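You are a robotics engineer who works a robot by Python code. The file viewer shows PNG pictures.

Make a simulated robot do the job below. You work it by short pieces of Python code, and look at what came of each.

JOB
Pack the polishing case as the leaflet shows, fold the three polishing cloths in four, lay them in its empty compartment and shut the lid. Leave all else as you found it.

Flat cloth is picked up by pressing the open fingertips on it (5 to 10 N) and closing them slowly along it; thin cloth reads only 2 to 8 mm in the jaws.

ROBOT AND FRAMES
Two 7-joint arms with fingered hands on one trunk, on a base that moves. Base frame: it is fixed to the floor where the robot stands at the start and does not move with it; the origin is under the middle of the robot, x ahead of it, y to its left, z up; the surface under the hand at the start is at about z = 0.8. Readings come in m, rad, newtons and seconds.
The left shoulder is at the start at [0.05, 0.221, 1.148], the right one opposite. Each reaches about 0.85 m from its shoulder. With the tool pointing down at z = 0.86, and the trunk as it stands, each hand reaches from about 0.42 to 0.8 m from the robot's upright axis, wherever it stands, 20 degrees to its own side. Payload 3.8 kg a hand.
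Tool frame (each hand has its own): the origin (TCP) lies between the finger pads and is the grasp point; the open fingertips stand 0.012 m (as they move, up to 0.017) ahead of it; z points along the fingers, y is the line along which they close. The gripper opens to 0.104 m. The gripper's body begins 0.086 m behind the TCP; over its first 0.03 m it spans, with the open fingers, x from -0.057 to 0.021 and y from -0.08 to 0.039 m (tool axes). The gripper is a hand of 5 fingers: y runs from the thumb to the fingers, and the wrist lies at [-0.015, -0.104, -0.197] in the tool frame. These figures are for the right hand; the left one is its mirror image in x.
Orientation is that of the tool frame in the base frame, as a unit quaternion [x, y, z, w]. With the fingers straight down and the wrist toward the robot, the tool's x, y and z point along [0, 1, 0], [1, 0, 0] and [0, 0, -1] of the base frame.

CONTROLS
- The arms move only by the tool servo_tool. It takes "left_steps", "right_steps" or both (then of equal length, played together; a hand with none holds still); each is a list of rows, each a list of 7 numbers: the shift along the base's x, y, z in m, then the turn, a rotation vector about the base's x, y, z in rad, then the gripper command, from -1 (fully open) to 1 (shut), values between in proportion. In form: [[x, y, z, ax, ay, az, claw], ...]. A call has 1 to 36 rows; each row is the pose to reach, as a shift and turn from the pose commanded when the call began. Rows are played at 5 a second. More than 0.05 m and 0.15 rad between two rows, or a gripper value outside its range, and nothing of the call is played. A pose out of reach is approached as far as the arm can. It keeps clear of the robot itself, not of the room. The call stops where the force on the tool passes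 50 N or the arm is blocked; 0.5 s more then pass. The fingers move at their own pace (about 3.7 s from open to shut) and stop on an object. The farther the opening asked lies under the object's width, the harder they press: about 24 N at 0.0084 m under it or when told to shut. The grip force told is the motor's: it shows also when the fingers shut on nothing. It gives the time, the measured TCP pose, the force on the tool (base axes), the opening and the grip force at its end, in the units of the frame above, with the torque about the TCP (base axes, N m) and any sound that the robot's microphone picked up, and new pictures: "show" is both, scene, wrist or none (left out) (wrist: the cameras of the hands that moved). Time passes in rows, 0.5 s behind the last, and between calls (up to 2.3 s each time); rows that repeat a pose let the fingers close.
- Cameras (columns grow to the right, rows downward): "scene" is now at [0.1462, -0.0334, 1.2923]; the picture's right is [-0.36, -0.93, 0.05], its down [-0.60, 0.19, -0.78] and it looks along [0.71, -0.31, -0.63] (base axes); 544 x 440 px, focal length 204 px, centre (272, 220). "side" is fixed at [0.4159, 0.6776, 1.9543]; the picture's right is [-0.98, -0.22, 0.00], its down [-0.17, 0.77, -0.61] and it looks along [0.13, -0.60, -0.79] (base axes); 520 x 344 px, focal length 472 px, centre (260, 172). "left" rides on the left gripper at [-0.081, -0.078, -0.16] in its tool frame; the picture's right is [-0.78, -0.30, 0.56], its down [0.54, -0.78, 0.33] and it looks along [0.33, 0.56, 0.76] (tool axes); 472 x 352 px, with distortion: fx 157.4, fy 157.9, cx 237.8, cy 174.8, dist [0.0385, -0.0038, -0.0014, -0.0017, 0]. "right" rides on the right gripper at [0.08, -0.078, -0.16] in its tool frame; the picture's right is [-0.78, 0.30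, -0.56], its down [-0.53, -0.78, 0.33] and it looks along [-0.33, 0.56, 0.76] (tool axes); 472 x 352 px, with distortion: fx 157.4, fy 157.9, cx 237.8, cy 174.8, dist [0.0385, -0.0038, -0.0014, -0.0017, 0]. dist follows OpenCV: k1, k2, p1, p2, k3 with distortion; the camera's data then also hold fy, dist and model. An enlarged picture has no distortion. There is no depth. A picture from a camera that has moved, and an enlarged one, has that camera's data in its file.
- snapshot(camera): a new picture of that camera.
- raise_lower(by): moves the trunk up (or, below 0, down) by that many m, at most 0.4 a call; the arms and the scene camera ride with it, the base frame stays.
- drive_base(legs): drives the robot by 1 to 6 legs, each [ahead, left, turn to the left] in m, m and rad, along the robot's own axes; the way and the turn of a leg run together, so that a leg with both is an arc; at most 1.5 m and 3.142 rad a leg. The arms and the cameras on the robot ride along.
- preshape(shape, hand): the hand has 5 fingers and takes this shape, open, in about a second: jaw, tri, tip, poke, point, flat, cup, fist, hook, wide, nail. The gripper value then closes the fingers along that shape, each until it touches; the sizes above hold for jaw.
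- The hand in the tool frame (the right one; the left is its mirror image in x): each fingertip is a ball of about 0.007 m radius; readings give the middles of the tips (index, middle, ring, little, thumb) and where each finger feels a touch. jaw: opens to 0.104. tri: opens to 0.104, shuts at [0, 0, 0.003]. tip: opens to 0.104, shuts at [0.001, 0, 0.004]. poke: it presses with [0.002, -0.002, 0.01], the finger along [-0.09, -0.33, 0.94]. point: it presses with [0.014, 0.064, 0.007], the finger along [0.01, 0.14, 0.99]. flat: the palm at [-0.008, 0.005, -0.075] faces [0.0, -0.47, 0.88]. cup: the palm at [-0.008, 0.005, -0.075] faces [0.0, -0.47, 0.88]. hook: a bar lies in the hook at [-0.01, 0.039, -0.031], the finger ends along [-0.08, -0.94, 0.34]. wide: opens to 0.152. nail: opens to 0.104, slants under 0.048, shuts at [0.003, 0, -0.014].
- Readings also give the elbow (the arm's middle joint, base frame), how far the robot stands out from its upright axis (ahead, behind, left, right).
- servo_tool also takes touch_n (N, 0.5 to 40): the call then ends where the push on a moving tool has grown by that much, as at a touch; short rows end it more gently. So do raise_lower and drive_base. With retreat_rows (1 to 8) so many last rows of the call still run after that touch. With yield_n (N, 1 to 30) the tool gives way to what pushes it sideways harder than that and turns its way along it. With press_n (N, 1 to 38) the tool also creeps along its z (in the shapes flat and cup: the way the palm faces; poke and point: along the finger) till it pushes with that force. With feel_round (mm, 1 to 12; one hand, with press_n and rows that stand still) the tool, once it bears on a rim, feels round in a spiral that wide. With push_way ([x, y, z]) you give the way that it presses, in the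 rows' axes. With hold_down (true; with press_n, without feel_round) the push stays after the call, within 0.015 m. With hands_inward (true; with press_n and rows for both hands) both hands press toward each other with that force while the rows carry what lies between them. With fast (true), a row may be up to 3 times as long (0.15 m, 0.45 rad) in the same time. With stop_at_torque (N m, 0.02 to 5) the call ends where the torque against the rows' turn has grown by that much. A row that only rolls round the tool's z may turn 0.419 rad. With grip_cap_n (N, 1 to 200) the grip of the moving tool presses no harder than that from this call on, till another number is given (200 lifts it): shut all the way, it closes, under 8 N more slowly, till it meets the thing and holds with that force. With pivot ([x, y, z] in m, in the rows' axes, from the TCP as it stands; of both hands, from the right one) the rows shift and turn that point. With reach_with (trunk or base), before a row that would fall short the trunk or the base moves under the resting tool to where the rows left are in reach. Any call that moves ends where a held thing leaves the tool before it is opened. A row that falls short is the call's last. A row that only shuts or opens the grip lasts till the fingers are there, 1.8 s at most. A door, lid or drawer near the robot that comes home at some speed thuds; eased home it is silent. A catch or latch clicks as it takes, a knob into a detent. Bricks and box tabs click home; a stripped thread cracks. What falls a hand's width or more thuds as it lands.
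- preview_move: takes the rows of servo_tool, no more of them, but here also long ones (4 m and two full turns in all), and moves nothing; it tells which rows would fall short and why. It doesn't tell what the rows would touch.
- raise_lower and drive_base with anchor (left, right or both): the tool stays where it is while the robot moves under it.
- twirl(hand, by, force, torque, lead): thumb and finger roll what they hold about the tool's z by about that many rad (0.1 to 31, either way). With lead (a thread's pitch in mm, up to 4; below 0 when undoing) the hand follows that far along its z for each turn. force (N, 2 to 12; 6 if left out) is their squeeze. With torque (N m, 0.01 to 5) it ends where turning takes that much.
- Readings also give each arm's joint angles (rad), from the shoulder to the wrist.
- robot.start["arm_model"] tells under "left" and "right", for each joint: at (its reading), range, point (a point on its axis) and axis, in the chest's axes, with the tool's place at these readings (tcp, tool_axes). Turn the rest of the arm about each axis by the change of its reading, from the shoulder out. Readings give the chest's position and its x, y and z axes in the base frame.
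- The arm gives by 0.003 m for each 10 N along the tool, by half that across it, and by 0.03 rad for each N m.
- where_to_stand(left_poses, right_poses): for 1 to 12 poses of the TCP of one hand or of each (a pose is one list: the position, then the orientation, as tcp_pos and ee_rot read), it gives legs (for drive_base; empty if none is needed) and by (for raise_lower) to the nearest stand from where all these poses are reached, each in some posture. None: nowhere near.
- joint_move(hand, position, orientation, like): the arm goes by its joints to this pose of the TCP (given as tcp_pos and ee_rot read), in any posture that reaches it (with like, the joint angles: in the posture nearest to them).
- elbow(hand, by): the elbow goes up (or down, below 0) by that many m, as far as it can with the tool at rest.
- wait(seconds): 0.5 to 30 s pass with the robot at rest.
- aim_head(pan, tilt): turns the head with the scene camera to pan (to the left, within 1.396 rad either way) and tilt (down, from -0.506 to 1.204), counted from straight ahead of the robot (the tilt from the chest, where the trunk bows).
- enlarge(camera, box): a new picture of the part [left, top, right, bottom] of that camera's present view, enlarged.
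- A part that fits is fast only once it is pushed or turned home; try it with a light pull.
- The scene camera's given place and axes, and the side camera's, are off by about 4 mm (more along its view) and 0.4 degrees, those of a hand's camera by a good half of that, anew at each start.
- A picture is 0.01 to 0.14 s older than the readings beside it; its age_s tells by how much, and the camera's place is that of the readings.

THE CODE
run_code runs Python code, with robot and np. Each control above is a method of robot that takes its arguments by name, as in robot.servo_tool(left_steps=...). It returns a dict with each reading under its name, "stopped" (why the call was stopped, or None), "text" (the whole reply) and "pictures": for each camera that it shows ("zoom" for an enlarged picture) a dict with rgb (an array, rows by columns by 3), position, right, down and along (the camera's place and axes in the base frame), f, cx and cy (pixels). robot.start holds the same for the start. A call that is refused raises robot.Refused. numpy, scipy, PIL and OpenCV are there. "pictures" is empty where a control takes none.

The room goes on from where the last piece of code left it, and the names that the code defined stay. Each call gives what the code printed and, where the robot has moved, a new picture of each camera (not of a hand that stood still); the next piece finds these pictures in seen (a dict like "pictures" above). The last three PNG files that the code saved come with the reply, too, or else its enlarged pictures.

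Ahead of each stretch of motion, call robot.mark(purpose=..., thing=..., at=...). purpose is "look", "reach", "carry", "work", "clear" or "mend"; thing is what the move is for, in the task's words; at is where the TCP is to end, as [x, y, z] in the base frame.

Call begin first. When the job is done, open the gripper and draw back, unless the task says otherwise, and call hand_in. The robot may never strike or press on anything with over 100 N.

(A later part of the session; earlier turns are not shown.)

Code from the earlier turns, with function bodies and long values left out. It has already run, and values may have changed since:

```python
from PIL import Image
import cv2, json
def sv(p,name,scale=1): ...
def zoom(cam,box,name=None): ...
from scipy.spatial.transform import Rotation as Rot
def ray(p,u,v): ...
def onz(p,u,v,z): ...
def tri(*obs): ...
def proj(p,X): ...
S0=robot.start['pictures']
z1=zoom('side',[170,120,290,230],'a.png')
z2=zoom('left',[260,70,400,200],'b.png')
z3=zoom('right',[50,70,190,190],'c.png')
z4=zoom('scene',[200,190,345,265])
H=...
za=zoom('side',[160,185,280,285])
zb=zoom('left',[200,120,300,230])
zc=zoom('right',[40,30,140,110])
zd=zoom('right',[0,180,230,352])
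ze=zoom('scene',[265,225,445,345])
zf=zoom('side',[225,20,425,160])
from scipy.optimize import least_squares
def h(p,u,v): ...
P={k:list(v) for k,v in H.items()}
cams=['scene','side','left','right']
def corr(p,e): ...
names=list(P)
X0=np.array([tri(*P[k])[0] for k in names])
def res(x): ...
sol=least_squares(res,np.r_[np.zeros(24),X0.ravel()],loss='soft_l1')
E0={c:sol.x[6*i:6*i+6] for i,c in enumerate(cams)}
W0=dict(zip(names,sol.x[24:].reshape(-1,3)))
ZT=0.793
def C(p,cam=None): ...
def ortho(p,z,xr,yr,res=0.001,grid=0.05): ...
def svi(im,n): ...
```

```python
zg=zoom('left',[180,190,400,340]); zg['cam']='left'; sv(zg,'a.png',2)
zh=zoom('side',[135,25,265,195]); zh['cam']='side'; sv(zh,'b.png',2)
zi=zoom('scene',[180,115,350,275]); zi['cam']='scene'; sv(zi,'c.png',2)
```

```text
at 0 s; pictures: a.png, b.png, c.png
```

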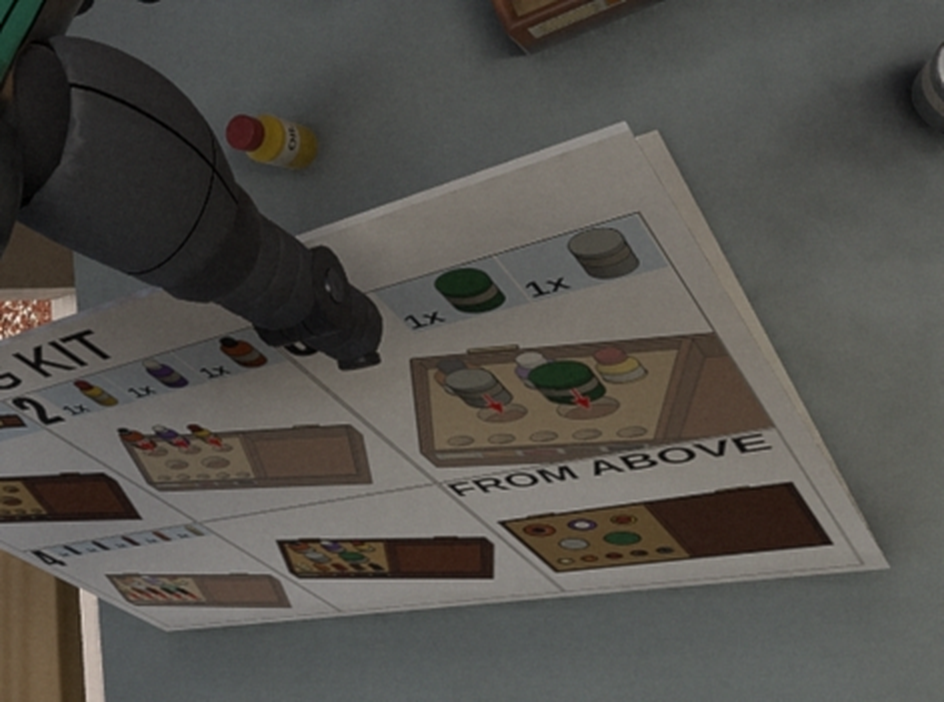

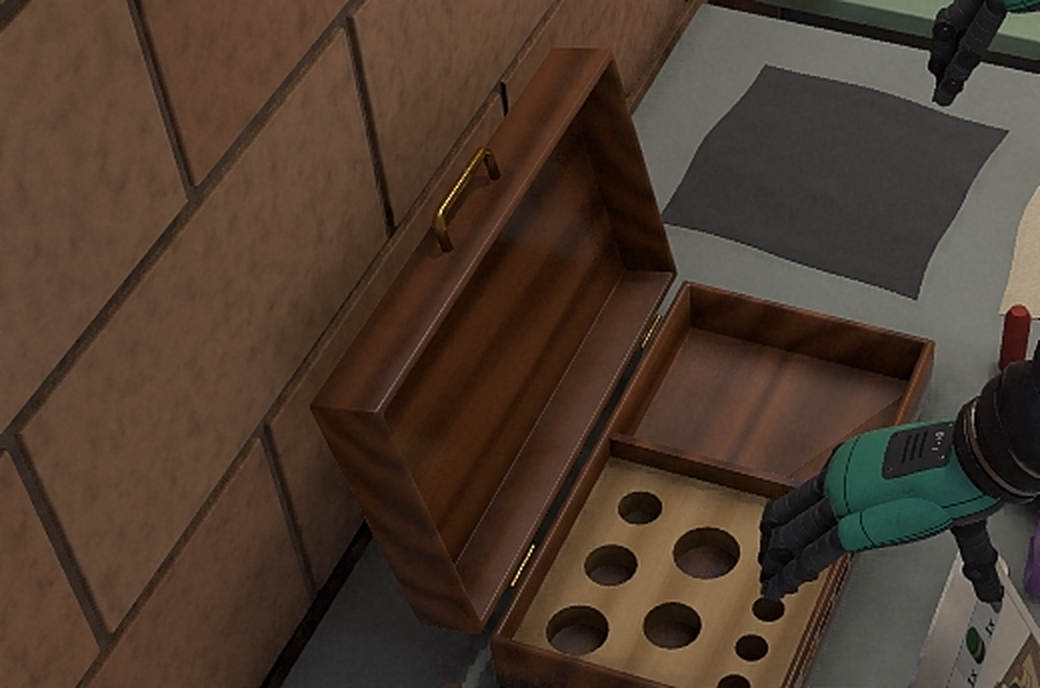

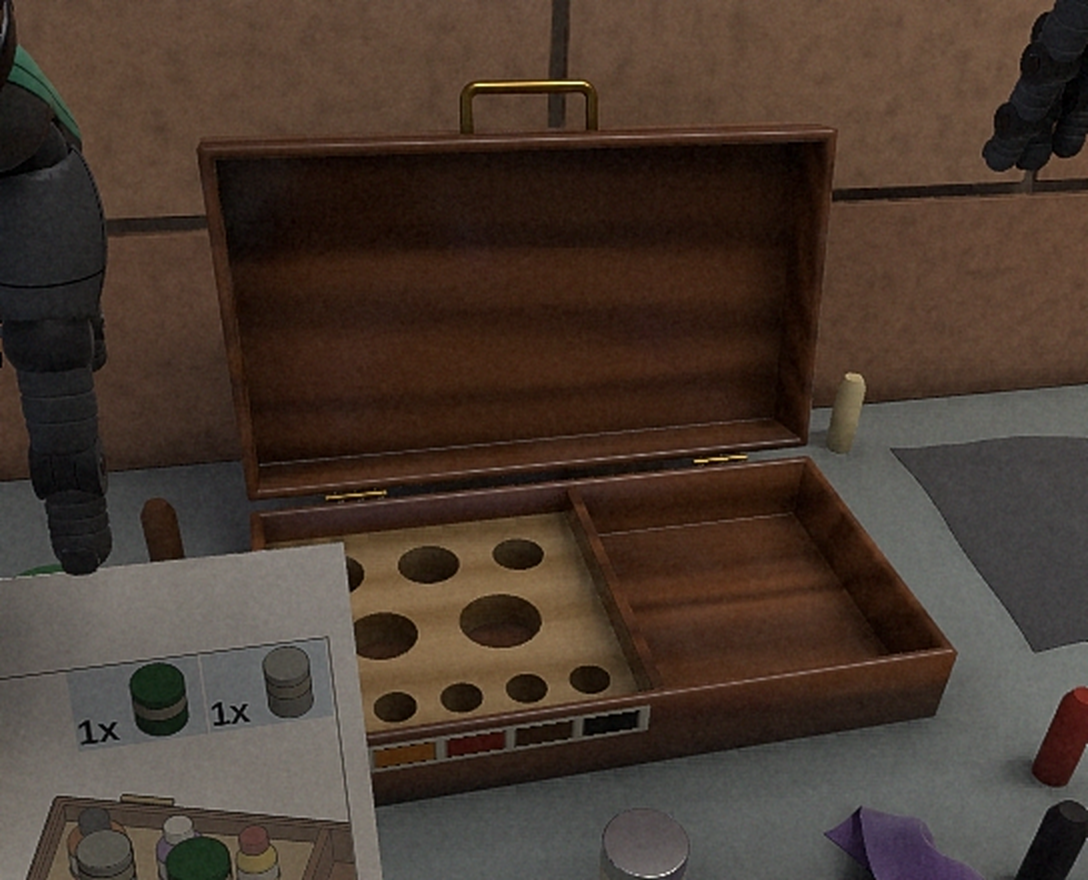

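```python
def T(*obs): return tri(*[(C(p),u,v) for p,u,v in obs])
print('leaf top R',T(h(zg,633,137),h(zi,344,543)))
print('leaf bot R',T(h(zg,889,567),(S0['scene'],245.5,358)))
print('leaf back R',onz(C(zg),658/2,130/2,ZT))
print('leaf bot L',onz(C(zg),167/2,631/2,ZT))
print('leaf back L',onz(C(S0['side']),485/2,673/2,ZT))
print('lid top L',T(h(zh,381,413),h(zi,198,150)))
print('lid top R',T(h(zh,611,52),h(zi,837,132)))
print('lid bot L',T(h(zh,482,630),h(zi,250,498)))
print('lid bot R',T(h(zh,676,274),h(zi,807,444)))
print('hinge L',T(h(zh,523,565),h(zi,357,496)))
print('hinge R',T(h(zh,650,332),h(zi,720,459)))
print('handle L',T(h(zh,438,222),h(zi,467,89)))
print('handle R',T(h(zh,484,152),h(zi,592,86)))
print('lid outer top L (z same)',onz(C(zh),312/2,405/2,1.065))
print('div back',T(h(zh,611,438),h(zi,574,490)))
print('cream stick base',onz(C(zi),840/2,446/2,ZT),'top',onz(C(zi),853/2,377/2,0.8577))
print('gr FL',onz(C(zi),890/2,449/2,ZT),onz(C(zh),666/2,221/2,ZT),'gr FR',onz(C(zh),767/2,65/2,ZT))
print('cr NR',onz(C(zf),886/2,256/2,ZT))
print(robot.start['text'])
```

```text
leaf top R (array([ 0.4506, -0.0798,  1.0608]), [0.0001, 0.0001])
leaf bot R (array([ 0.3015, -0.0618,  0.8011]), [0.0007, 0.0007])
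leaf back R [ 0.4936 -0.0838  0.793 ]
leaf bot L [0.3453 0.3455 0.793 ]
leaf back L [0.5388 0.3104 0.793 ]
lid top L (array([ 0.8308, -0.0772,  1.0653]), [0.0001, 0.0001])
lid top R (array([ 0.7897, -0.4729,  1.0623]), [0.0008, 0.0008])
lid bot L (array([ 0.7873, -0.0724,  0.8553]), [0.0001, 0.0001])
lid bot R (array([ 0.7452, -0.4678,  0.8514]), [0.0008, 0.0008])
hinge L (array([ 0.7783, -0.1405,  0.8493]), [0.0001, 0.0001])
hinge R (array([ 0.7496, -0.3987,  0.8485]), [0.0004, 0.0004])
handle L (array([ 0.8445, -0.2386,  1.085 ]), [0.0016, 0.0016])
handle R (array([ 0.8371, -0.3171,  1.0843]), [0.0023, 0.0023])
lid outer top L (z same) [ 0.876  -0.0744  1.065 ]
div back (array([ 0.7519, -0.286 ,  0.8413]), [0.0013, 0.0013])
cream stick base [ 0.8147 -0.5527  0.793 ] top [ 0.8161 -0.5509  0.8577]
gr FL [ 0.7984 -0.5916  0.793 ] [ 0.7886 -0.5933  0.793 ] gr FR [ 0.7494 -0.8357  0.793 ]
cr NR [ 0.2071 -0.7691  0.793 ]
time_s: 0.0
left_tcp_pos: [0.4963, -0.0062, 1.091]
left_ee_rot: [0.707, 0.707, -0.004, -0.002]
left_force: [0.0, 0.0, 0.0]
left_moment: [0.0, 0.0, 0.0]
left_grip_width: 0.1037
left_grip_force: 0.0
left_shape: jaw
left_fingertips: [[-0.0057, 0.0581, 0.0028], [0.0115, 0.0592, 0.0036], [0.0282, 0.06, 0.0007], [0.0426, 0.0565, -0.0192], [0.0002, -0.0596, 0.0014]]
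left_joint angles: [1.864, 0.431, -1.321, 1.82, 1.154, -1.703, 1.306]
left_elbow: [0.323, 0.3169, 1.1971]
right_tcp_pos: [0.469, -0.3799, 1.1475]
right_ee_rot: [0.707, 0.707, -0.002, -0.004]
right_force: [0.0, 0.0, 0.0]
right_moment: [0.0, 0.0, 0.0]
right_grip_width: 0.1037
right_grip_force: 0.1
right_shape: jaw
right_fingertips: [[0.0059, 0.0575, 0.0026], [-0.0114, 0.0596, 0.0041], [-0.0286, 0.0593, 0.0], [-0.0436, 0.0575, -0.0188], [0.0007, -0.0591, 0.0018]]
right_joint angles: [0.218, 1.862, 0.337, 1.892, 1.738, -1.269, 0.424]
right_elbow: [0.0712, -0.498, 1.2431]
trunk travel left (down, up): [-0.226, 0.23]
robot x, y, heading: [-0.0016, -0.001, -0.001]
stands out: [0.57, 0.32, 0.38, 0.57]
chest position: [0.0107, 0.0001, 1.1532]
chest axes: [[0.9902, 0.0, -0.14], [0.0, 1.0, 0.0001], [0.14, -0.0001, 0.9902]]
head pan, tilt: [-0.375, 0.548]
at 0 s; pictures: none, as the robot has not moved
```

```python
AM=robot.start['arm_model']
R0=np.array([[0,1,0],[1,0,0],[0,0,-1]],float).T
def Rt(yaw,pitch=0,roll=0):
    # yaw deg about base z; pitch>0: fingers point forward (away from wrist); roll about tool y
    return Rot.from_euler('z',yaw,degrees=True).as_matrix()@Rot.from_euler('y',-pitch,degrees=True).as_matrix()@Rot.from_euler('x',roll,degrees=True).as_matrix()@R0
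def quat(Rm): return Rot.from_matrix(Rm).as_quat().tolist()
def pose(p,Rm): return [float(a) for a in p]+quat(Rm)
def fk(hand,q):
    m=AM[hand]; Rm=np.eye(3); t=np.zeros(3); pts=[];axs=[]
    for i in range(7):
        a=np.array(m['axis'][i]);a/=np.linalg.norm(a); p=np.array(m['point'][i])
        pts.append(Rm@p+t);axs.append(Rm@a)
        Ri=Rot.from_rotvec(a*(q[i]-m['at'][i])).as_matrix()
        t=Rm@(p-Ri@p)+t; Rm=Rm@Ri
    return Rm@np.array(m['tcp'])+t, Rm@np.array(m['tool_axes']).T, np.array(pts),np.array(axs)
Z=0.86
items={'yellow':(0.5876,0.1307),'purple':(0.3353,-0.1962),'orangeB':(0.3677,-0.4872),'green':(0.7321,0.0531),'silver':(0.448,-0.2067),'black':(0.3943,-0.416),'brown':(0.7904,-0.0146),'red':(0.4592,-0.4803),'orangeS':(0.2514,-0.4974),'cream':(0.816,-0.551),
'h_or':(0.7293,-0.1091),'h_ye':(0.7146,-0.2333),'s1':(0.6055,-0.0838),'s5':(0.5882,-0.235)}
r=robot.where_to_stand(right_poses=[pose([0.7293,-0.1091,0.87],Rt(20))]); print(r['text'] if isinstance(r,dict) else r)
for k,xy in items.items():
    out=[]
    for yaw in (-30,0,30,60,90):
        r=robot.where_to_stand(right_poses=[pose([*xy,Z],Rt(yaw))])
        out.append((yaw,r.get('legs'),r.get('by')))
    print(k,out)
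```

```text
legs: [[0.075, 0.0, 0.0]]
by: -0.1
yellow [(-30, [[0.075, 0.075, 0.0]], 0.0), (0, [[0.075, 0.0, 0.0]], 0.0), (30, [[0.075, 0.0, 0.0]], 0.0), (60, [[0.075, 0.075, 0.0]], 0.0), (90, [[0.075, 0.15, 0.0]], 0.0)]
purple [(-30, [], 0.1), (0, [], 0.1), (30, [], 0.1), (60, [], 0.0), (90, [], 0.0)]
orangeB [(-30, [], 0.0), (0, [], 0.0), (30, [], 0.0), (60, [], 0.0), (90, [], -0.1)]
green [(-30, [[0.075, 0.15, 0.0]], -0.1), (0, [[0.075, 0.075, 0.0], [0.0, 0.0, 0.262]], 0.0), (30, [[0.075, 0.075, 0.0]], -0.1), (60, [[0.15, 0.075, 0.0]], -0.1), (90, [[0.15, 0.0, 0.0], [0.0, 0.0, 0.262]], -0.1)]
silver [(-30, [], 0.0), (0, [], 0.0), (30, [], 0.0), (60, [], 0.0), (90, [], 0.0)]
black [(-30, [], 0.0), (0, [], 0.0), (30, [], 0.0), (60, [], 0.0), (90, [], 0.0)]
brown [(-30, [[0.15, 0.075, 0.0]], -0.1), (0, [[0.15, 0.075, 0.0]], -0.1), (30, [[0.15, 0.0, 0.0]], -0.1), (60, [[0.15, 0.0, 0.0], [0.0, 0.0, 0.262]], -0.1), (90, [[0.15, 0.075, 0.0], [0.0, 0.0, 0.262]], -0.1)]
red [(-30, [], 0.0), (0, [], 0.0), (30, [], 0.0), (60, [], -0.1), (90, [[0.075, -0.075, 0.0]], 0.0)]
orangeS [(-30, [], 0.0), (0, [], 0.0), (30, [], 0.0), (60, [], 0.0), (90, [], 0.0)]
cream [(-30, [[0.15, -0.15, 0.0]], -0.1), (0, [[0.15, -0.225, 0.0]], -0.1), (30, [[0.15, -0.225, 0.0], [0.0, 0.0, 0.262]], -0.1), (60, [[0.15, -0.225, 0.0], [0.0, 0.0, 0.262]], -0.1), (90, [[0.15, -0.225, 0.0], [0.0, 0.0, 0.262]], -0.1)]
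h_or [(-30, [[0.075, 0.0, 0.0]], -0.1), (0, [[0.075, 0.0, 0.0]], -0.1), (30, [[0.075, 0.0, 0.0]], -0.1), (60, [[0.15, 0.0, 0.0]], -0.1), (90, [[0.15, 0.0, 0.0]], -0.1)]
h_ye [(-30, [[0.075, 0.0, 0.0]], 0.0), (0, [[0.075, 0.0, 0.0]], 0.0), (30, [[0.075, 0.0, 0.0]], -0.1), (60, [[0.15, 0.0, 0.0]], -0.1), (90, [[0.15, -0.075, 0.0]], -0.1)]
s1 [(-30, [], 0.0), (0, [], 0.0), (30, [], 0.0), (60, [], -0.1), (90, [[0.075, 0.0, 0.0]], -0.1)]
s5 [(-30, [], 0.0), (0, [], 0.0), (30, [], 0.0), (60, [], -0.1), (90, [[0.075, 0.0, 0.0]], 0.0)]
at 0 s; pictures: scene, side
```

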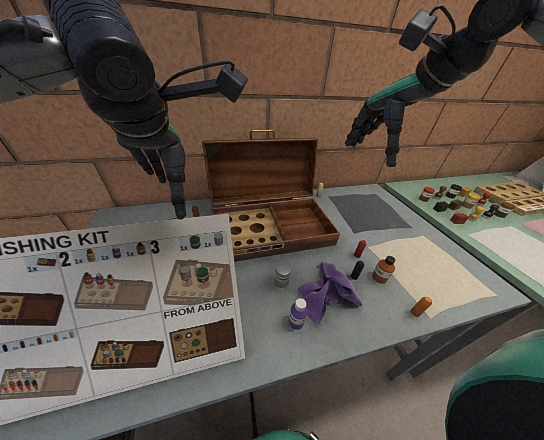

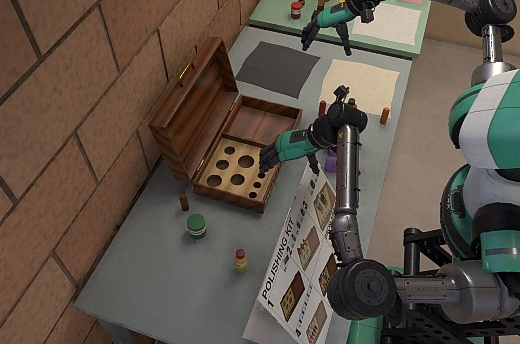

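```python
zj=zoom('side',[340,80,520,344]); zj['cam']='side'; sv(zj,'a.png',2.5)
zk=zoom('scene',[200,280,544,440]); zk['cam']='scene'; sv(zk,'b.png',2)
for uv in [(441,215),(451,125),(447,270),(404,230),(385,270),(350,335)]:
    print(uv,[onz(C(S0['side']),*uv,z).round(3).tolist() for z in (0.2,0.4,0.6,0.8,1.0,1.2)])
```

```text
(441, 215) [[-0.118, -0.588, 0.2], [-0.057, -0.443, 0.4], [0.004, -0.298, 0.6], [0.064, -0.153, 0.8], [0.125, -0.008, 1.0], [0.186, 0.138, 1.2]]
(451, 125) [[-0.173, -1.157, 0.2], [-0.106, -0.947, 0.4], [-0.039, -0.736, 0.6], [0.028, -0.526, 0.8], [0.095, -0.316, 1.0], [0.163, -0.106, 1.2]]
(447, 270) [[-0.139, -0.323, 0.2], [-0.076, -0.208, 0.4], [-0.013, -0.093, 0.6], [0.05, 0.021, 0.8], [0.114, 0.136, 1.0], [0.177, 0.251, 1.2]]
(404, 230) [[0.037, -0.475, 0.2], [0.08, -0.343, 0.4], [0.124, -0.21, 0.6], [0.167, -0.078, 0.8], [0.21, 0.054, 1.0], [0.253, 0.186, 1.2]]
(385, 270) [[0.105, -0.268, 0.2], [0.141, -0.159, 0.4], [0.176, -0.051, 0.6], [0.211, 0.058, 0.8], [0.247, 0.166, 1.0], [0.282, 0.275, 1.2]]
(350, 335) [[0.216, 0.027, 0.2], [0.238, 0.102, 0.4], [0.261, 0.176, 0.6], [0.284, 0.251, 0.8], [0.306, 0.326, 1.0], [0.329, 0.401, 1.2]]
at 0 s; pictures: a.png, b.png
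```

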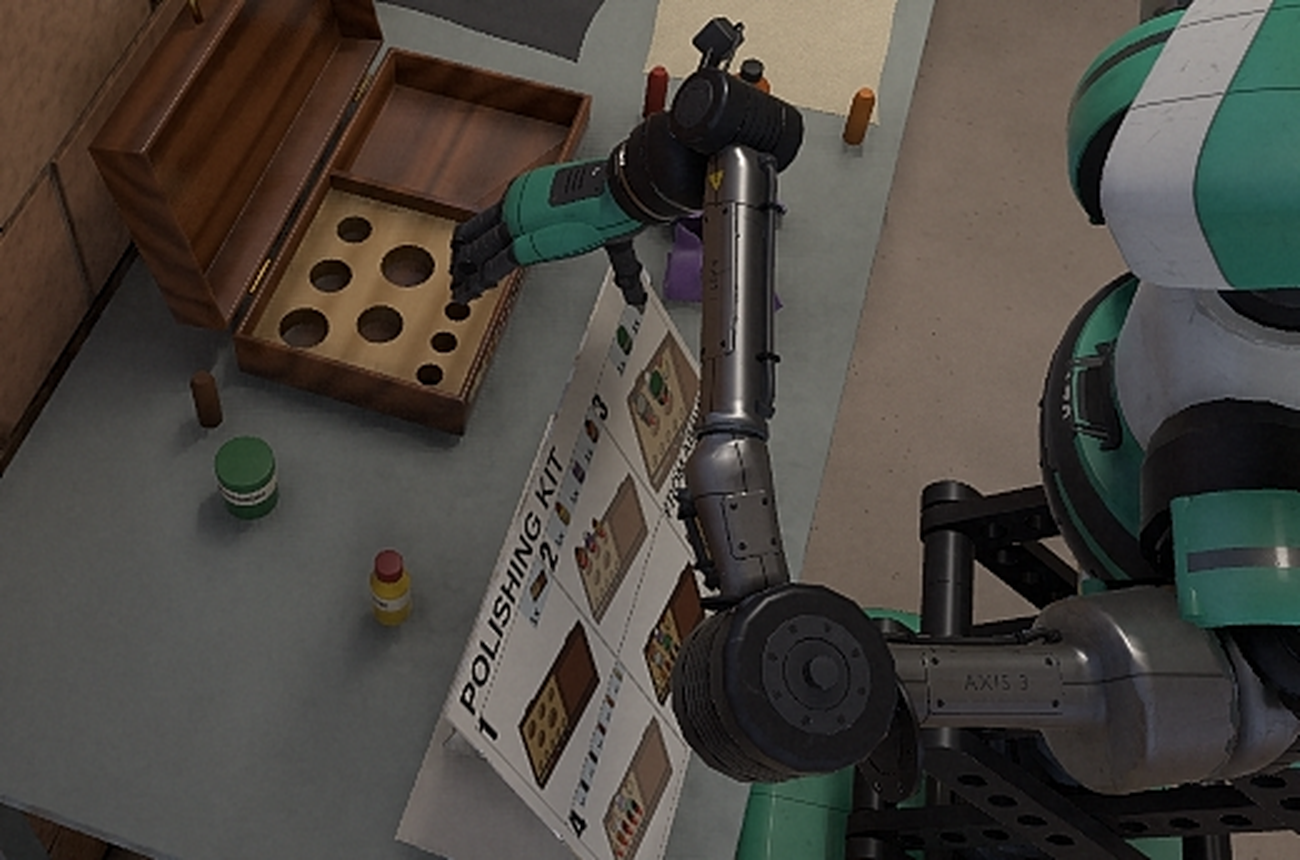

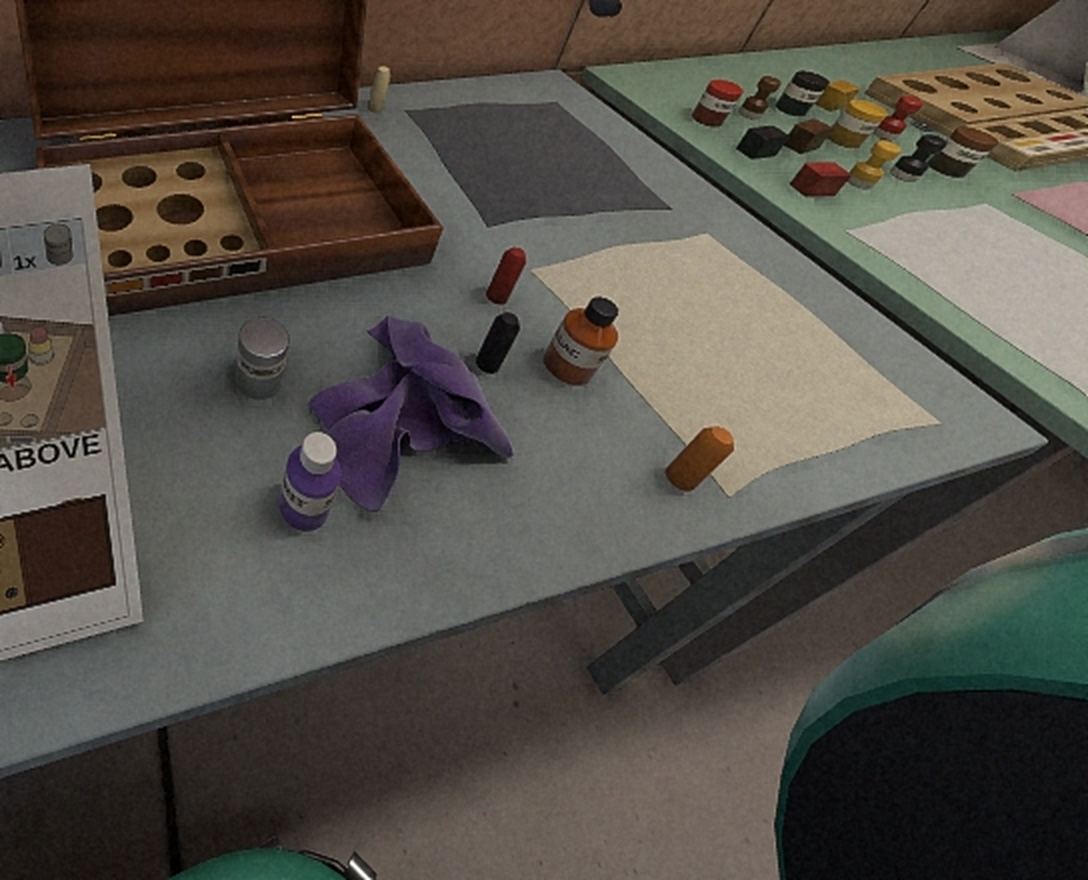

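```python
ST={'last':robot.start}
CMD={}
for hd in('left','right'):
    CMD[hd]=[np.array(robot.start[hd+'_tcp_pos']),Rot.from_quat(robot.start[hd+'_ee_rot']).as_matrix(),-1.0]
def rel(hd,p,Rm,g):
    p0,Rr,_=CMD[hd]
    return [*map(float,np.array(p)-p0),*map(float,Rot.from_matrix(Rm@Rr.T).as_rotvec()),float(g)]
def prev(hd,plist):
    r=robot.preview_move(**{hd+'_steps':[rel(hd,p,Rm,-1) for p,Rm in plist]})
    return r
for k,xy in items.items():
    for yaw in (0,40):
        r=prev('right',[([*xy,1.1],Rt(yaw)),([*xy,0.86],Rt(yaw))])
        print(k,yaw,r['text'][:420].replace('\n',' | '))
```

```text
ach with the trunk moved by 0.05 m; with reach_with the robot looks for a place from which the rows are in reach) | right fingertips at the last pose, as now bent (base frame): [[0.376, -0.154, 0.857], [0.387, -0.167, 0.856], [0.398, -0.18, 0.86], [0.406, -0.192, 0.879], [0.29, -0.23
orangeB 0 every row is in reach | right fingertips at the last pose, as now bent (base frame): [[0.425, -0.481, 0.857], [0.426, -0.498, 0.856], [0.426, -0.515, 0.86], [0.424, -0.53, 0.879], [0.308, -0.487, 0.858]]
orangeB 40 every row is in reach | right fingertips at the last pose, as now bent (base frame): [[0.408, -0.445, 0.857], [0.42, -0.458, 0.856], [0.431, -0.471, 0.86], [0.439, -0.483, 0.879], [0.322, -0.525, 0.858]]
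green 0 right hand would fall short: row 1, 2 (row 1: joint 2 at its end (1 is at the shoulder); short by 0.202 m and 0.0 rad; the last pose is in reach with the trunk moved by -0.2 m; with reach_with the robot looks for a place from which the rows are in reach) | right fingertips at the last pose, as now bent (base frame): [[0.79, 0.059, 0.857], [0.791, 0.042, 0.856], [0.791, 0.025, 0.86], [0.789, 0.01, 0.879], [0.673, 0.053,
green 40 right hand would fall short: row 1, 2 (row 1: joint 2 at its end (1 is at the shoulder); short by 0.185 m and 0.262 rad; the last pose is in reach with the trunk moved by -0.2 m; with reach_with the robot looks for a place from which the rows are in reach) | right fingertips at the last pose, as now bent (base frame): [[0.772, 0.095, 0.857], [0.784, 0.083, 0.856], [0.795, 0.07, 0.86], [0.803, 0.057, 0.879], [0.687, 0.0
silver 0 every row is in reach | right fingertips at the last pose, as now bent (base frame): [[0.506, -0.201, 0.857], [0.507, -0.218, 0.856], [0.507, -0.235, 0.86], [0.505, -0.25, 0.879], [0.389, -0.207, 0.858]]
silver 40 every row is in reach | right fingertips at the last pose, as now bent (base frame): [[0.488, -0.165, 0.857], [0.5, -0.177, 0.856], [0.511, -0.19, 0.86], [0.519, -0.203, 0.879], [0.403, -0.244, 0.858]]
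black 0 every row is in reach | right fingertips at the last pose, as now bent (base frame): [[0.452, -0.41, 0.857], [0.453, -0.427, 0.856], [0.453, -0.444, 0.86], [0.451, -0.459, 0.879], [0.335, -0.416, 0.858]]
black 40 every row is in reach | right fingertips at the last pose, as now bent (base frame): [[0.435, -0.374, 0.857], [0.446, -0.386, 0.856], [0.457, -0.399, 0.86], [0.465, -0.412, 0.879], [0.349, -0.454, 0.858]]
brown 0 right hand would fall short: row 1, 2 (row 1: joint 2 at its end (1 is at the shoulder); short by 0.196 m and 0.0 rad; the last pose is in reach with the trunk moved by -0.15 m; with reach_with the robot looks for a place from which the rows are in reach) | right fingertips at the last pose, as now bent (base frame): [[0.848, -0.008, 0.857], [0.849, -0.025, 0.856], [0.849, -0.042, 0.86], [0.847, -0.057, 0.879], [0.731,
brown 40 right hand would fall short: row 1, 2 (row 1: joint 2 at its end (1 is at the shoulder); short by 0.185 m and 0.262 rad; the last pose is in reach with the trunk moved by -0.2 m; with reach_with the robot looks for a place from which the rows are in reach) | right fingertips at the last pose, as now bent (base frame): [[0.831, 0.027, 0.857], [0.842, 0.015, 0.856], [0.853, 0.002, 0.86], [0.861, -0.011, 0.879], [0.745, -
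red 0 every row is in reach | right fingertips at the last pose, as now bent (base frame): [[0.517, -0.474, 0.857], [0.518, -0.491, 0.856], [0.518, -0.508, 0.86], [0.516, -0.523, 0.879], [0.4, -0.48, 0.858]]
red 40 every row is in reach | right fingertips at the last pose, as now bent (base frame): [[0.499, -0.438, 0.857], [0.511, -0.451, 0.856], [0.522, -0.464, 0.86], [0.53, -0.476, 0.879], [0.414, -0.518, 0.858]]
orangeS 0 every row is in reach | right fingertips at the last pose, as now bent (base frame): [[0.309, -0.491, 0.857], [0.31, -0.508, 0.856], [0.31, -0.525, 0.86], [0.308, -0.54, 0.879], [0.192, -0.497, 0.858]]
orangeS 40 every row is in reach | right fingertips at the last pose, as now bent (base frame): [[0.292, -0.455, 0.857], [0.303, -0.468, 0.856], [0.314, -0.481, 0.86], [0.322, -0.494, 0.879], [0.206, -0.535, 0.858]]
cream 0 right hand would fall short: row 1, 2 (row 1: joint 2 at its end (1 is at the shoulder); short by 0.147 m and 0.0 rad; no clear posture reaches the last pose from here; it does with the base 0.141 m ahead and -0.141 to the left; with reach_with the robot looks for a place from which the rows are in reach) | right fingertips at the last pose, as now bent (base frame): [[0.874, -0.545, 0.857], [0.875, -0.562, 0.856], [0.
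cream 40 right hand would fall short: row 1, 2 (row 1: joint 2 at its end (1 is at the shoulder); short by 0.179 m and 0.314 rad; no clear posture reaches the last pose from here; it does with the base 0.141 m ahead and -0.141 to the left and the trunk moved by -0.15; with reach_with the robot looks for a place from which the rows are in reach) | right fingertips at the last pose, as now bent (base frame): [[0.856, -0.509, 0.85
h_or 0 right hand would fall short: row 1, 2 (row 1: joint 2 at its end (1 is at the shoulder); short by 0.086 m and 0.0 rad; another posture of the arm reaches the last pose; with reach_with the robot looks for a place from which the rows are in reach) | right fingertips at the last pose, as now bent (base frame): [[0.787, -0.103, 0.857], [0.788, -0.12, 0.856], [0.788, -0.137, 0.86], [0.786, -0.152, 0.879], [0.67, -0.109, 0.
h_or 40 right hand would fall short: row 1, 2 (row 1: joint 1, 2 at its end (1 is at the shoulder); short by 0.08 m and 0.14 rad; another posture of the arm reaches the last pose; with reach_with the robot looks for a place from which the rows are in reach) | right fingertips at the last pose, as now bent (base frame): [[0.77, -0.067, 0.857], [0.781, -0.079, 0.856], [0.792, -0.092, 0.86], [0.8, -0.105, 0.879], [0.684, -0.147, 
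h_ye 0 right hand would fall short: row 1, 2 (row 1: joint 2 at its end (1 is at the shoulder); short by 0.009 m and 0.0 rad; another posture of the arm reaches the last pose; with reach_with the robot looks for a place from which the rows are in reach) | right fingertips at the last pose, as now bent (base frame): [[0.772, -0.227, 0.857], [0.773, -0.244, 0.856], [0.773, -0.261, 0.86], [0.771, -0.276, 0.879], [0.655, -0.233, 
h_ye 40 right hand would fall short: row 1, 2 (row 1: joint 1, 2 at its end (1 is at the shoulder); short by 0.025 m and 0.052 rad; another posture of the arm reaches the last pose; with reach_with the robot looks for a place from which the rows are in reach) | right fingertips at the last pose, as now bent (base frame): [[0.755, -0.191, 0.857], [0.767, -0.204, 0.856], [0.777, -0.217, 0.86], [0.786, -0.229, 0.879], [0.669, -0.
s1 0 right hand would fall short: row 1, 2 (row 1: joint 2 at its end (1 is at the shoulder); short by 0.008 m and 0.0 rad; another posture of the arm reaches the last pose; with reach_with the robot looks for a place from which the rows are in reach) | right fingertips at the last pose, as now bent (base frame): [[0.663, -0.078, 0.857], [0.664, -0.095, 0.856], [0.664, -0.112, 0.86], [0.662, -0.127, 0.879], [0.546, -0.084, 
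s1 40 right hand would fall short: row 2 (row 2: joint 1, 2 at its end (1 is at the shoulder); short by 0.017 m and 0.0 rad; another posture of the arm reaches the last pose; with reach_with the robot looks for a place from which the rows are in reach) | right fingertips at the last pose, as now bent (base frame): [[0.646, -0.042, 0.857], [0.657, -0.054, 0.856], [0.668, -0.067, 0.86], [0.677, -0.08, 0.879], [0.56, -0.122, 0.
s5 0 every row is in reach | right fingertips at the last pose, as now bent (base frame): [[0.646, -0.229, 0.857], [0.647, -0.246, 0.856], [0.647, -0.263, 0.86], [0.645, -0.278, 0.879], [0.529, -0.235, 0.858]]
s5 40 every row is in reach | right fingertips at the last pose, as now bent (base frame): [[0.628, -0.193, 0.857], [0.64, -0.205, 0.856], [0.651, -0.218, 0.86], [0.659, -0.231, 0.879], [0.543, -0.273, 0.858]]
at 0 s; pictures: scene, side
```

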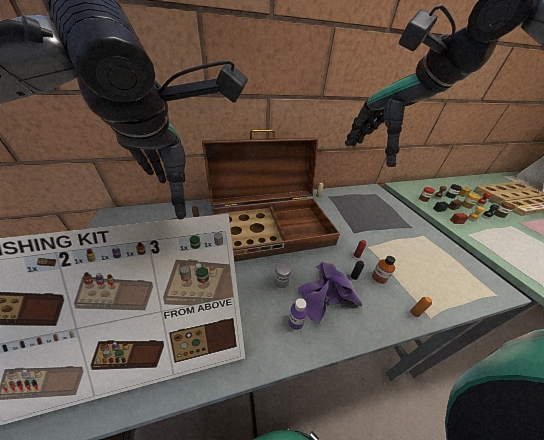

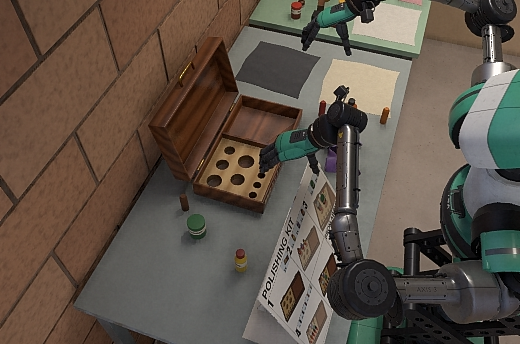

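```python
r=prev('right',[([0.3677,-0.4872,1.0],Rt(0))]); print(r['text'], [k for k in r])
def chest_of(base=(0,0,0),cp=(0.0123,0.0011,1.1532),pitch=0.1405):
    Rz=Rot.from_euler('z',base[2],degrees=True).as_matrix()
    return np.array([base[0],base[1],0])+Rz@np.array(cp), Rz@Rot.from_euler('y',pitch).as_matrix()
def chest_now(r=None):
    r=r or ST['last']; return np.array(r['chest position']),np.array(r['chest axes']).T
def ik(hd,p,Rm,ch,q0,it=60):
    cp,cR=ch; pt=cR.T@(np.array(p)-cp); Rtg=cR.T@Rm
    lo,hi=np.array(AM[hd]['range']).T; q=np.array(q0,float)
    for i in range(it):
        t,Rr,pts,axs=fk(hd,q)
        e=np.r_[pt-t,0.3*Rot.from_matrix(Rtg@Rr.T).as_rotvec()]
        if np.linalg.norm(e)<2e-4: return q,np.linalg.norm(e)
        J=np.vstack([np.cross(axs,t-pts).T,0.3*axs.T])
        for _ in range(2):
            dq=J.T@np.linalg.solve(J@J.T+1e-4*np.eye(6),e)
            bad=((q>=hi-1e-6)&(dq>0))|((q<=lo+1e-6)&(dq<0))
            if not bad.any(): break
            J[:,bad]=0
        m=np.abs(dq).max()
        if m>0.4: dq*=0.4/m
        q=np.clip(q+dq,lo,hi)
    return q,np.linalg.norm(e)
def body(hd,q,ch):
    cp,cR=ch; t,Rr,pts,axs=fk(hd,q)
    W=lambda x:(cR@np.atleast_2d(x).T).T+cp
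    s=1 if hd=='right' else -1
    out=[]
    def seg(a,b,r,n=6):
        for k in np.linspace(0,1,n): out.append([*W(a+(b-a)*k)[0],r])
    seg(pts[1],pts[3],0.05); seg(pts[3],pts[3],0.07,1); seg(pts[3],pts[5],0.04,9); seg(pts[5],pts[6],0.055,2)
    seg(pts[6],t+Rr@np.array([-0.017*s,0,-0.08]),0.05,4)
    seg(t+Rr@np.array([0.08*s,-0.078,-0.16]),t+Rr@np.array([0.08*s,-0.078,-0.16]),0.028,1)
    return np.array(out)
def quadpts(a,b,c,d,n=24):
    a,b,c,d=map(np.array,(a,b,c,d)); g=np.linspace(0,1,n)
    return np.array([(a*(1-i)+b*i)*(1-j)+(d*(1-i)+c*i)*j for i in g for j in g])
LEAF=np.vstack([quadpts([0.4506,-0.08,1.061],[0.497,0.33,1.061],[0.345,0.346,0.795],[0.30,-0.062,0.795]),quadpts([0.4506,-0.08,1.061],[0.497,0.33,1.061],[0.539,0.315,0.795],[0.494,-0.084,0.795])])
LID=np.vstack([quadpts([0.831,-0.077,1.065],[0.79,-0.473,1.063],[0.745,-0.468,0.852],[0.787,-0.072,0.855])])
def clr(b,O): return float((np.linalg.norm(b[:,None,:3]-O[None],axis=2)-b[:,3:4]).min())
rng=np.random.default_rng(0)
def iks(hd,p,Rm,ch,n=10):
    lo,hi=np.array(AM[hd]['range']).T; out=[]
    for i in range(n):
        q0=np.array([1.0,0.7,0.8,1.3,0,0,0])*(1 if hd=='right' else np.array([1,1,-1,1,1,1,1]))+rng.normal(size=7)*np.array([.5,.4,.7,.4,1.2,.9,1.0])
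        q,e=ik(hd,p,Rm,ch,np.clip(q0,lo,hi))
        if e<1e-3: out.append((q,float(np.minimum(q-lo,hi-q).min())))
    return out
for hd in('left','right'):
    print(hd,fk(hd,AM[hd]['at'])[0], np.linalg.norm(np.diff(np.array(AM[hd]['point'])[[1,3,5,6]],axis=0),axis=1))
ch=chest_now()
for q,m in iks('right',[0.7293,-0.1091,0.87],Rt(10),ch,14):
    b=body('right',q,ch); print(q.round(2),round(m,2),'elbow',b[6,:3].round(3),'leaf',round(clr(b,LEAF),3),'lid',round(clr(b,LID),3))
```

```text
every row is in reach
right fingertips at the last pose, as now bent (base frame): [[0.425, -0.481, 0.997], [0.426, -0.498, 0.996], [0.426, -0.515, 1.0], [0.424, -0.53, 1.019], [0.308, -0.487, 0.998]] ['stopped', 'text', 'every row is in reach', 'right fingertips at the last pose, as now bent (base frame)', 'pictures']
left [ 0.4894 -0.0062  0.0068] [0.2935 0.3293 0.0549]
right [ 0.4541 -0.3796  0.0588] [0.2935 0.3293 0.055 ]
[ 1.13 -0.07 -0.17  0.84  0.11 -1.18  0.  ] 0.33 elbow [ 0.309 -0.196  1.012] leaf 0.05 lid 0.018
[ 1.15 -0.31  0.35  0.85 -0.33 -1.16 -0.23] 0.09 elbow [ 0.303 -0.142  1.022] leaf 0.023 lid 0.018
[ 1.14 -0.29  0.29  0.85 -0.28 -1.17 -0.21] 0.12 elbow [ 0.303 -0.147  1.019] leaf 0.025 lid 0.018
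[ 1.24  0.17 -0.74  0.84  0.58 -1.1   0.25] 0.57 elbow [ 0.32  -0.251  1.036] leaf 0.078 lid 0.018
[ 1.18  0.09 -0.52  0.84  0.4  -1.15  0.16] 0.49 elbow [ 0.316 -0.232  1.023] leaf 0.069 lid 0.018
[ 1.14 -0.28  0.29  0.84  2.86  1.17  2.94] 0.0 elbow [ 0.303 -0.147  1.019] leaf 0.026 lid 0.018
[ 1.25  0.18 -0.76  0.85  0.59 -1.1   0.26] 0.58 elbow [ 0.32  -0.252  1.038] leaf 0.079 lid 0.018
[ 1.27  0.2  -0.82  0.85  0.65 -1.08  0.28] 0.6 elbow [ 0.322 -0.257  1.042] leaf 0.082 lid 0.018
[ 1.13 -0.26  0.23  0.84 -0.23 -1.17 -0.18] 0.14 elbow [ 0.304 -0.153  1.017] leaf 0.028 lid 0.018
[ 1.95 -0.4   2.57  0.85 -2.04 -0.53 -0.56] 0.0 elbow [ 0.323 -0.122  1.188] leaf 0.049 lid 0.018
[ 1.29  0.22 -0.89  0.84 -2.45  1.07 -2.84] 0.16 elbow [ 0.323 -0.261  1.047] leaf 0.084 lid 0.018
[ 1.14 -0.29  0.29  0.84 -0.28 -1.17 -0.21] 0.12 elbow [ 0.303 -0.147  1.019] leaf 0.026 lid 0.018
at 0 s; pictures: scene, side
```

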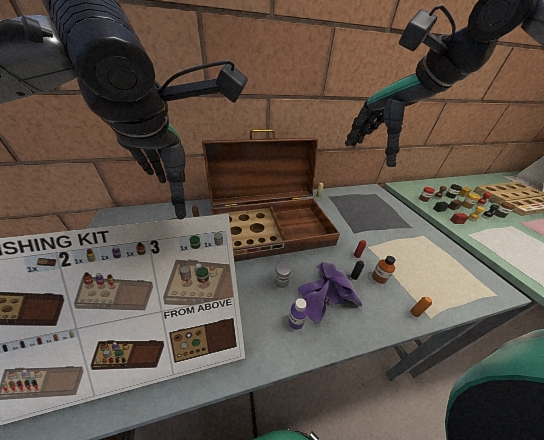

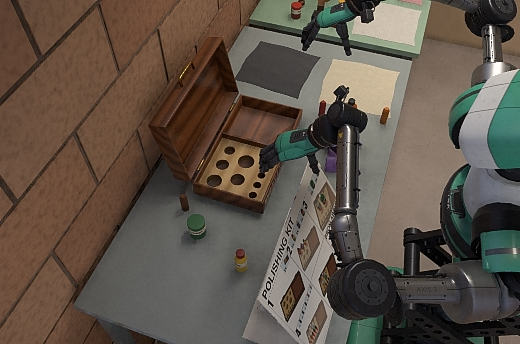

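```python
sv(S0['left'],'a.png',2)
def width(p,u1,v1,u2,v2,X):
    p=C(p); o,d1=ray(p,u1,v1); o,d2=ray(p,u2,v2)
    return 2*np.linalg.norm(X-o)*np.sin(np.arccos(d1@d2)/2)
print('green',width(za,292/2,262/2,418/2,247/2,W0['green_t']))
print('yellow cap',width(za,629/2,467/2,690/2,465/2,W0['yellow_t']),'body',width(za,621/2,515/2,705/2,513/2,W0['yellow_t']-[0,0,0.025]))
print('brown',width(za,243/2,100/2,297/2,92/2,W0['brown_t']-[0,0,0.01]))
print('silver',width(ze,63/2,338/2,159/2,340/2,W0['silver_t']))
print('purple cap',width(ze,186/2,547/2,250/2,553/2,W0['purple_t']),'body',width(ze,153/2,590/2,259/2,605/2,W0['purple_t']-[0,0,0.03]))
print('orange cap',width(ze,734/2,274/2,790/2,290/2,W0['orangeB_t']),'body',width(ze,683/2,312/2,788/2,345/2,W0['orangeB_t']-[0,0,0.028]))
# holes: top view from the left camera
im=ortho(C(z2),0.825,(0.55,0.79),(-0.30,-0.04),0.00025,0.02); svi(im,'b.png')
im=ortho(C(z3),0.825,(0.55,0.79),(-0.30,-0.04),0.00025,0.02); svi(im,'c.png')
```

```text
green 0.049768332532540524
yellow cap 0.0225817821516483 body 0.03157307579399317
brown 0.02216293753245646
silver 0.04152126936326282
purple cap 0.02241423552788118 body 0.03878968607419055
orange cap 0.022179249620438688 body 0.04340023023635484
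at 0 s; pictures: a.png, b.png, c.png
```

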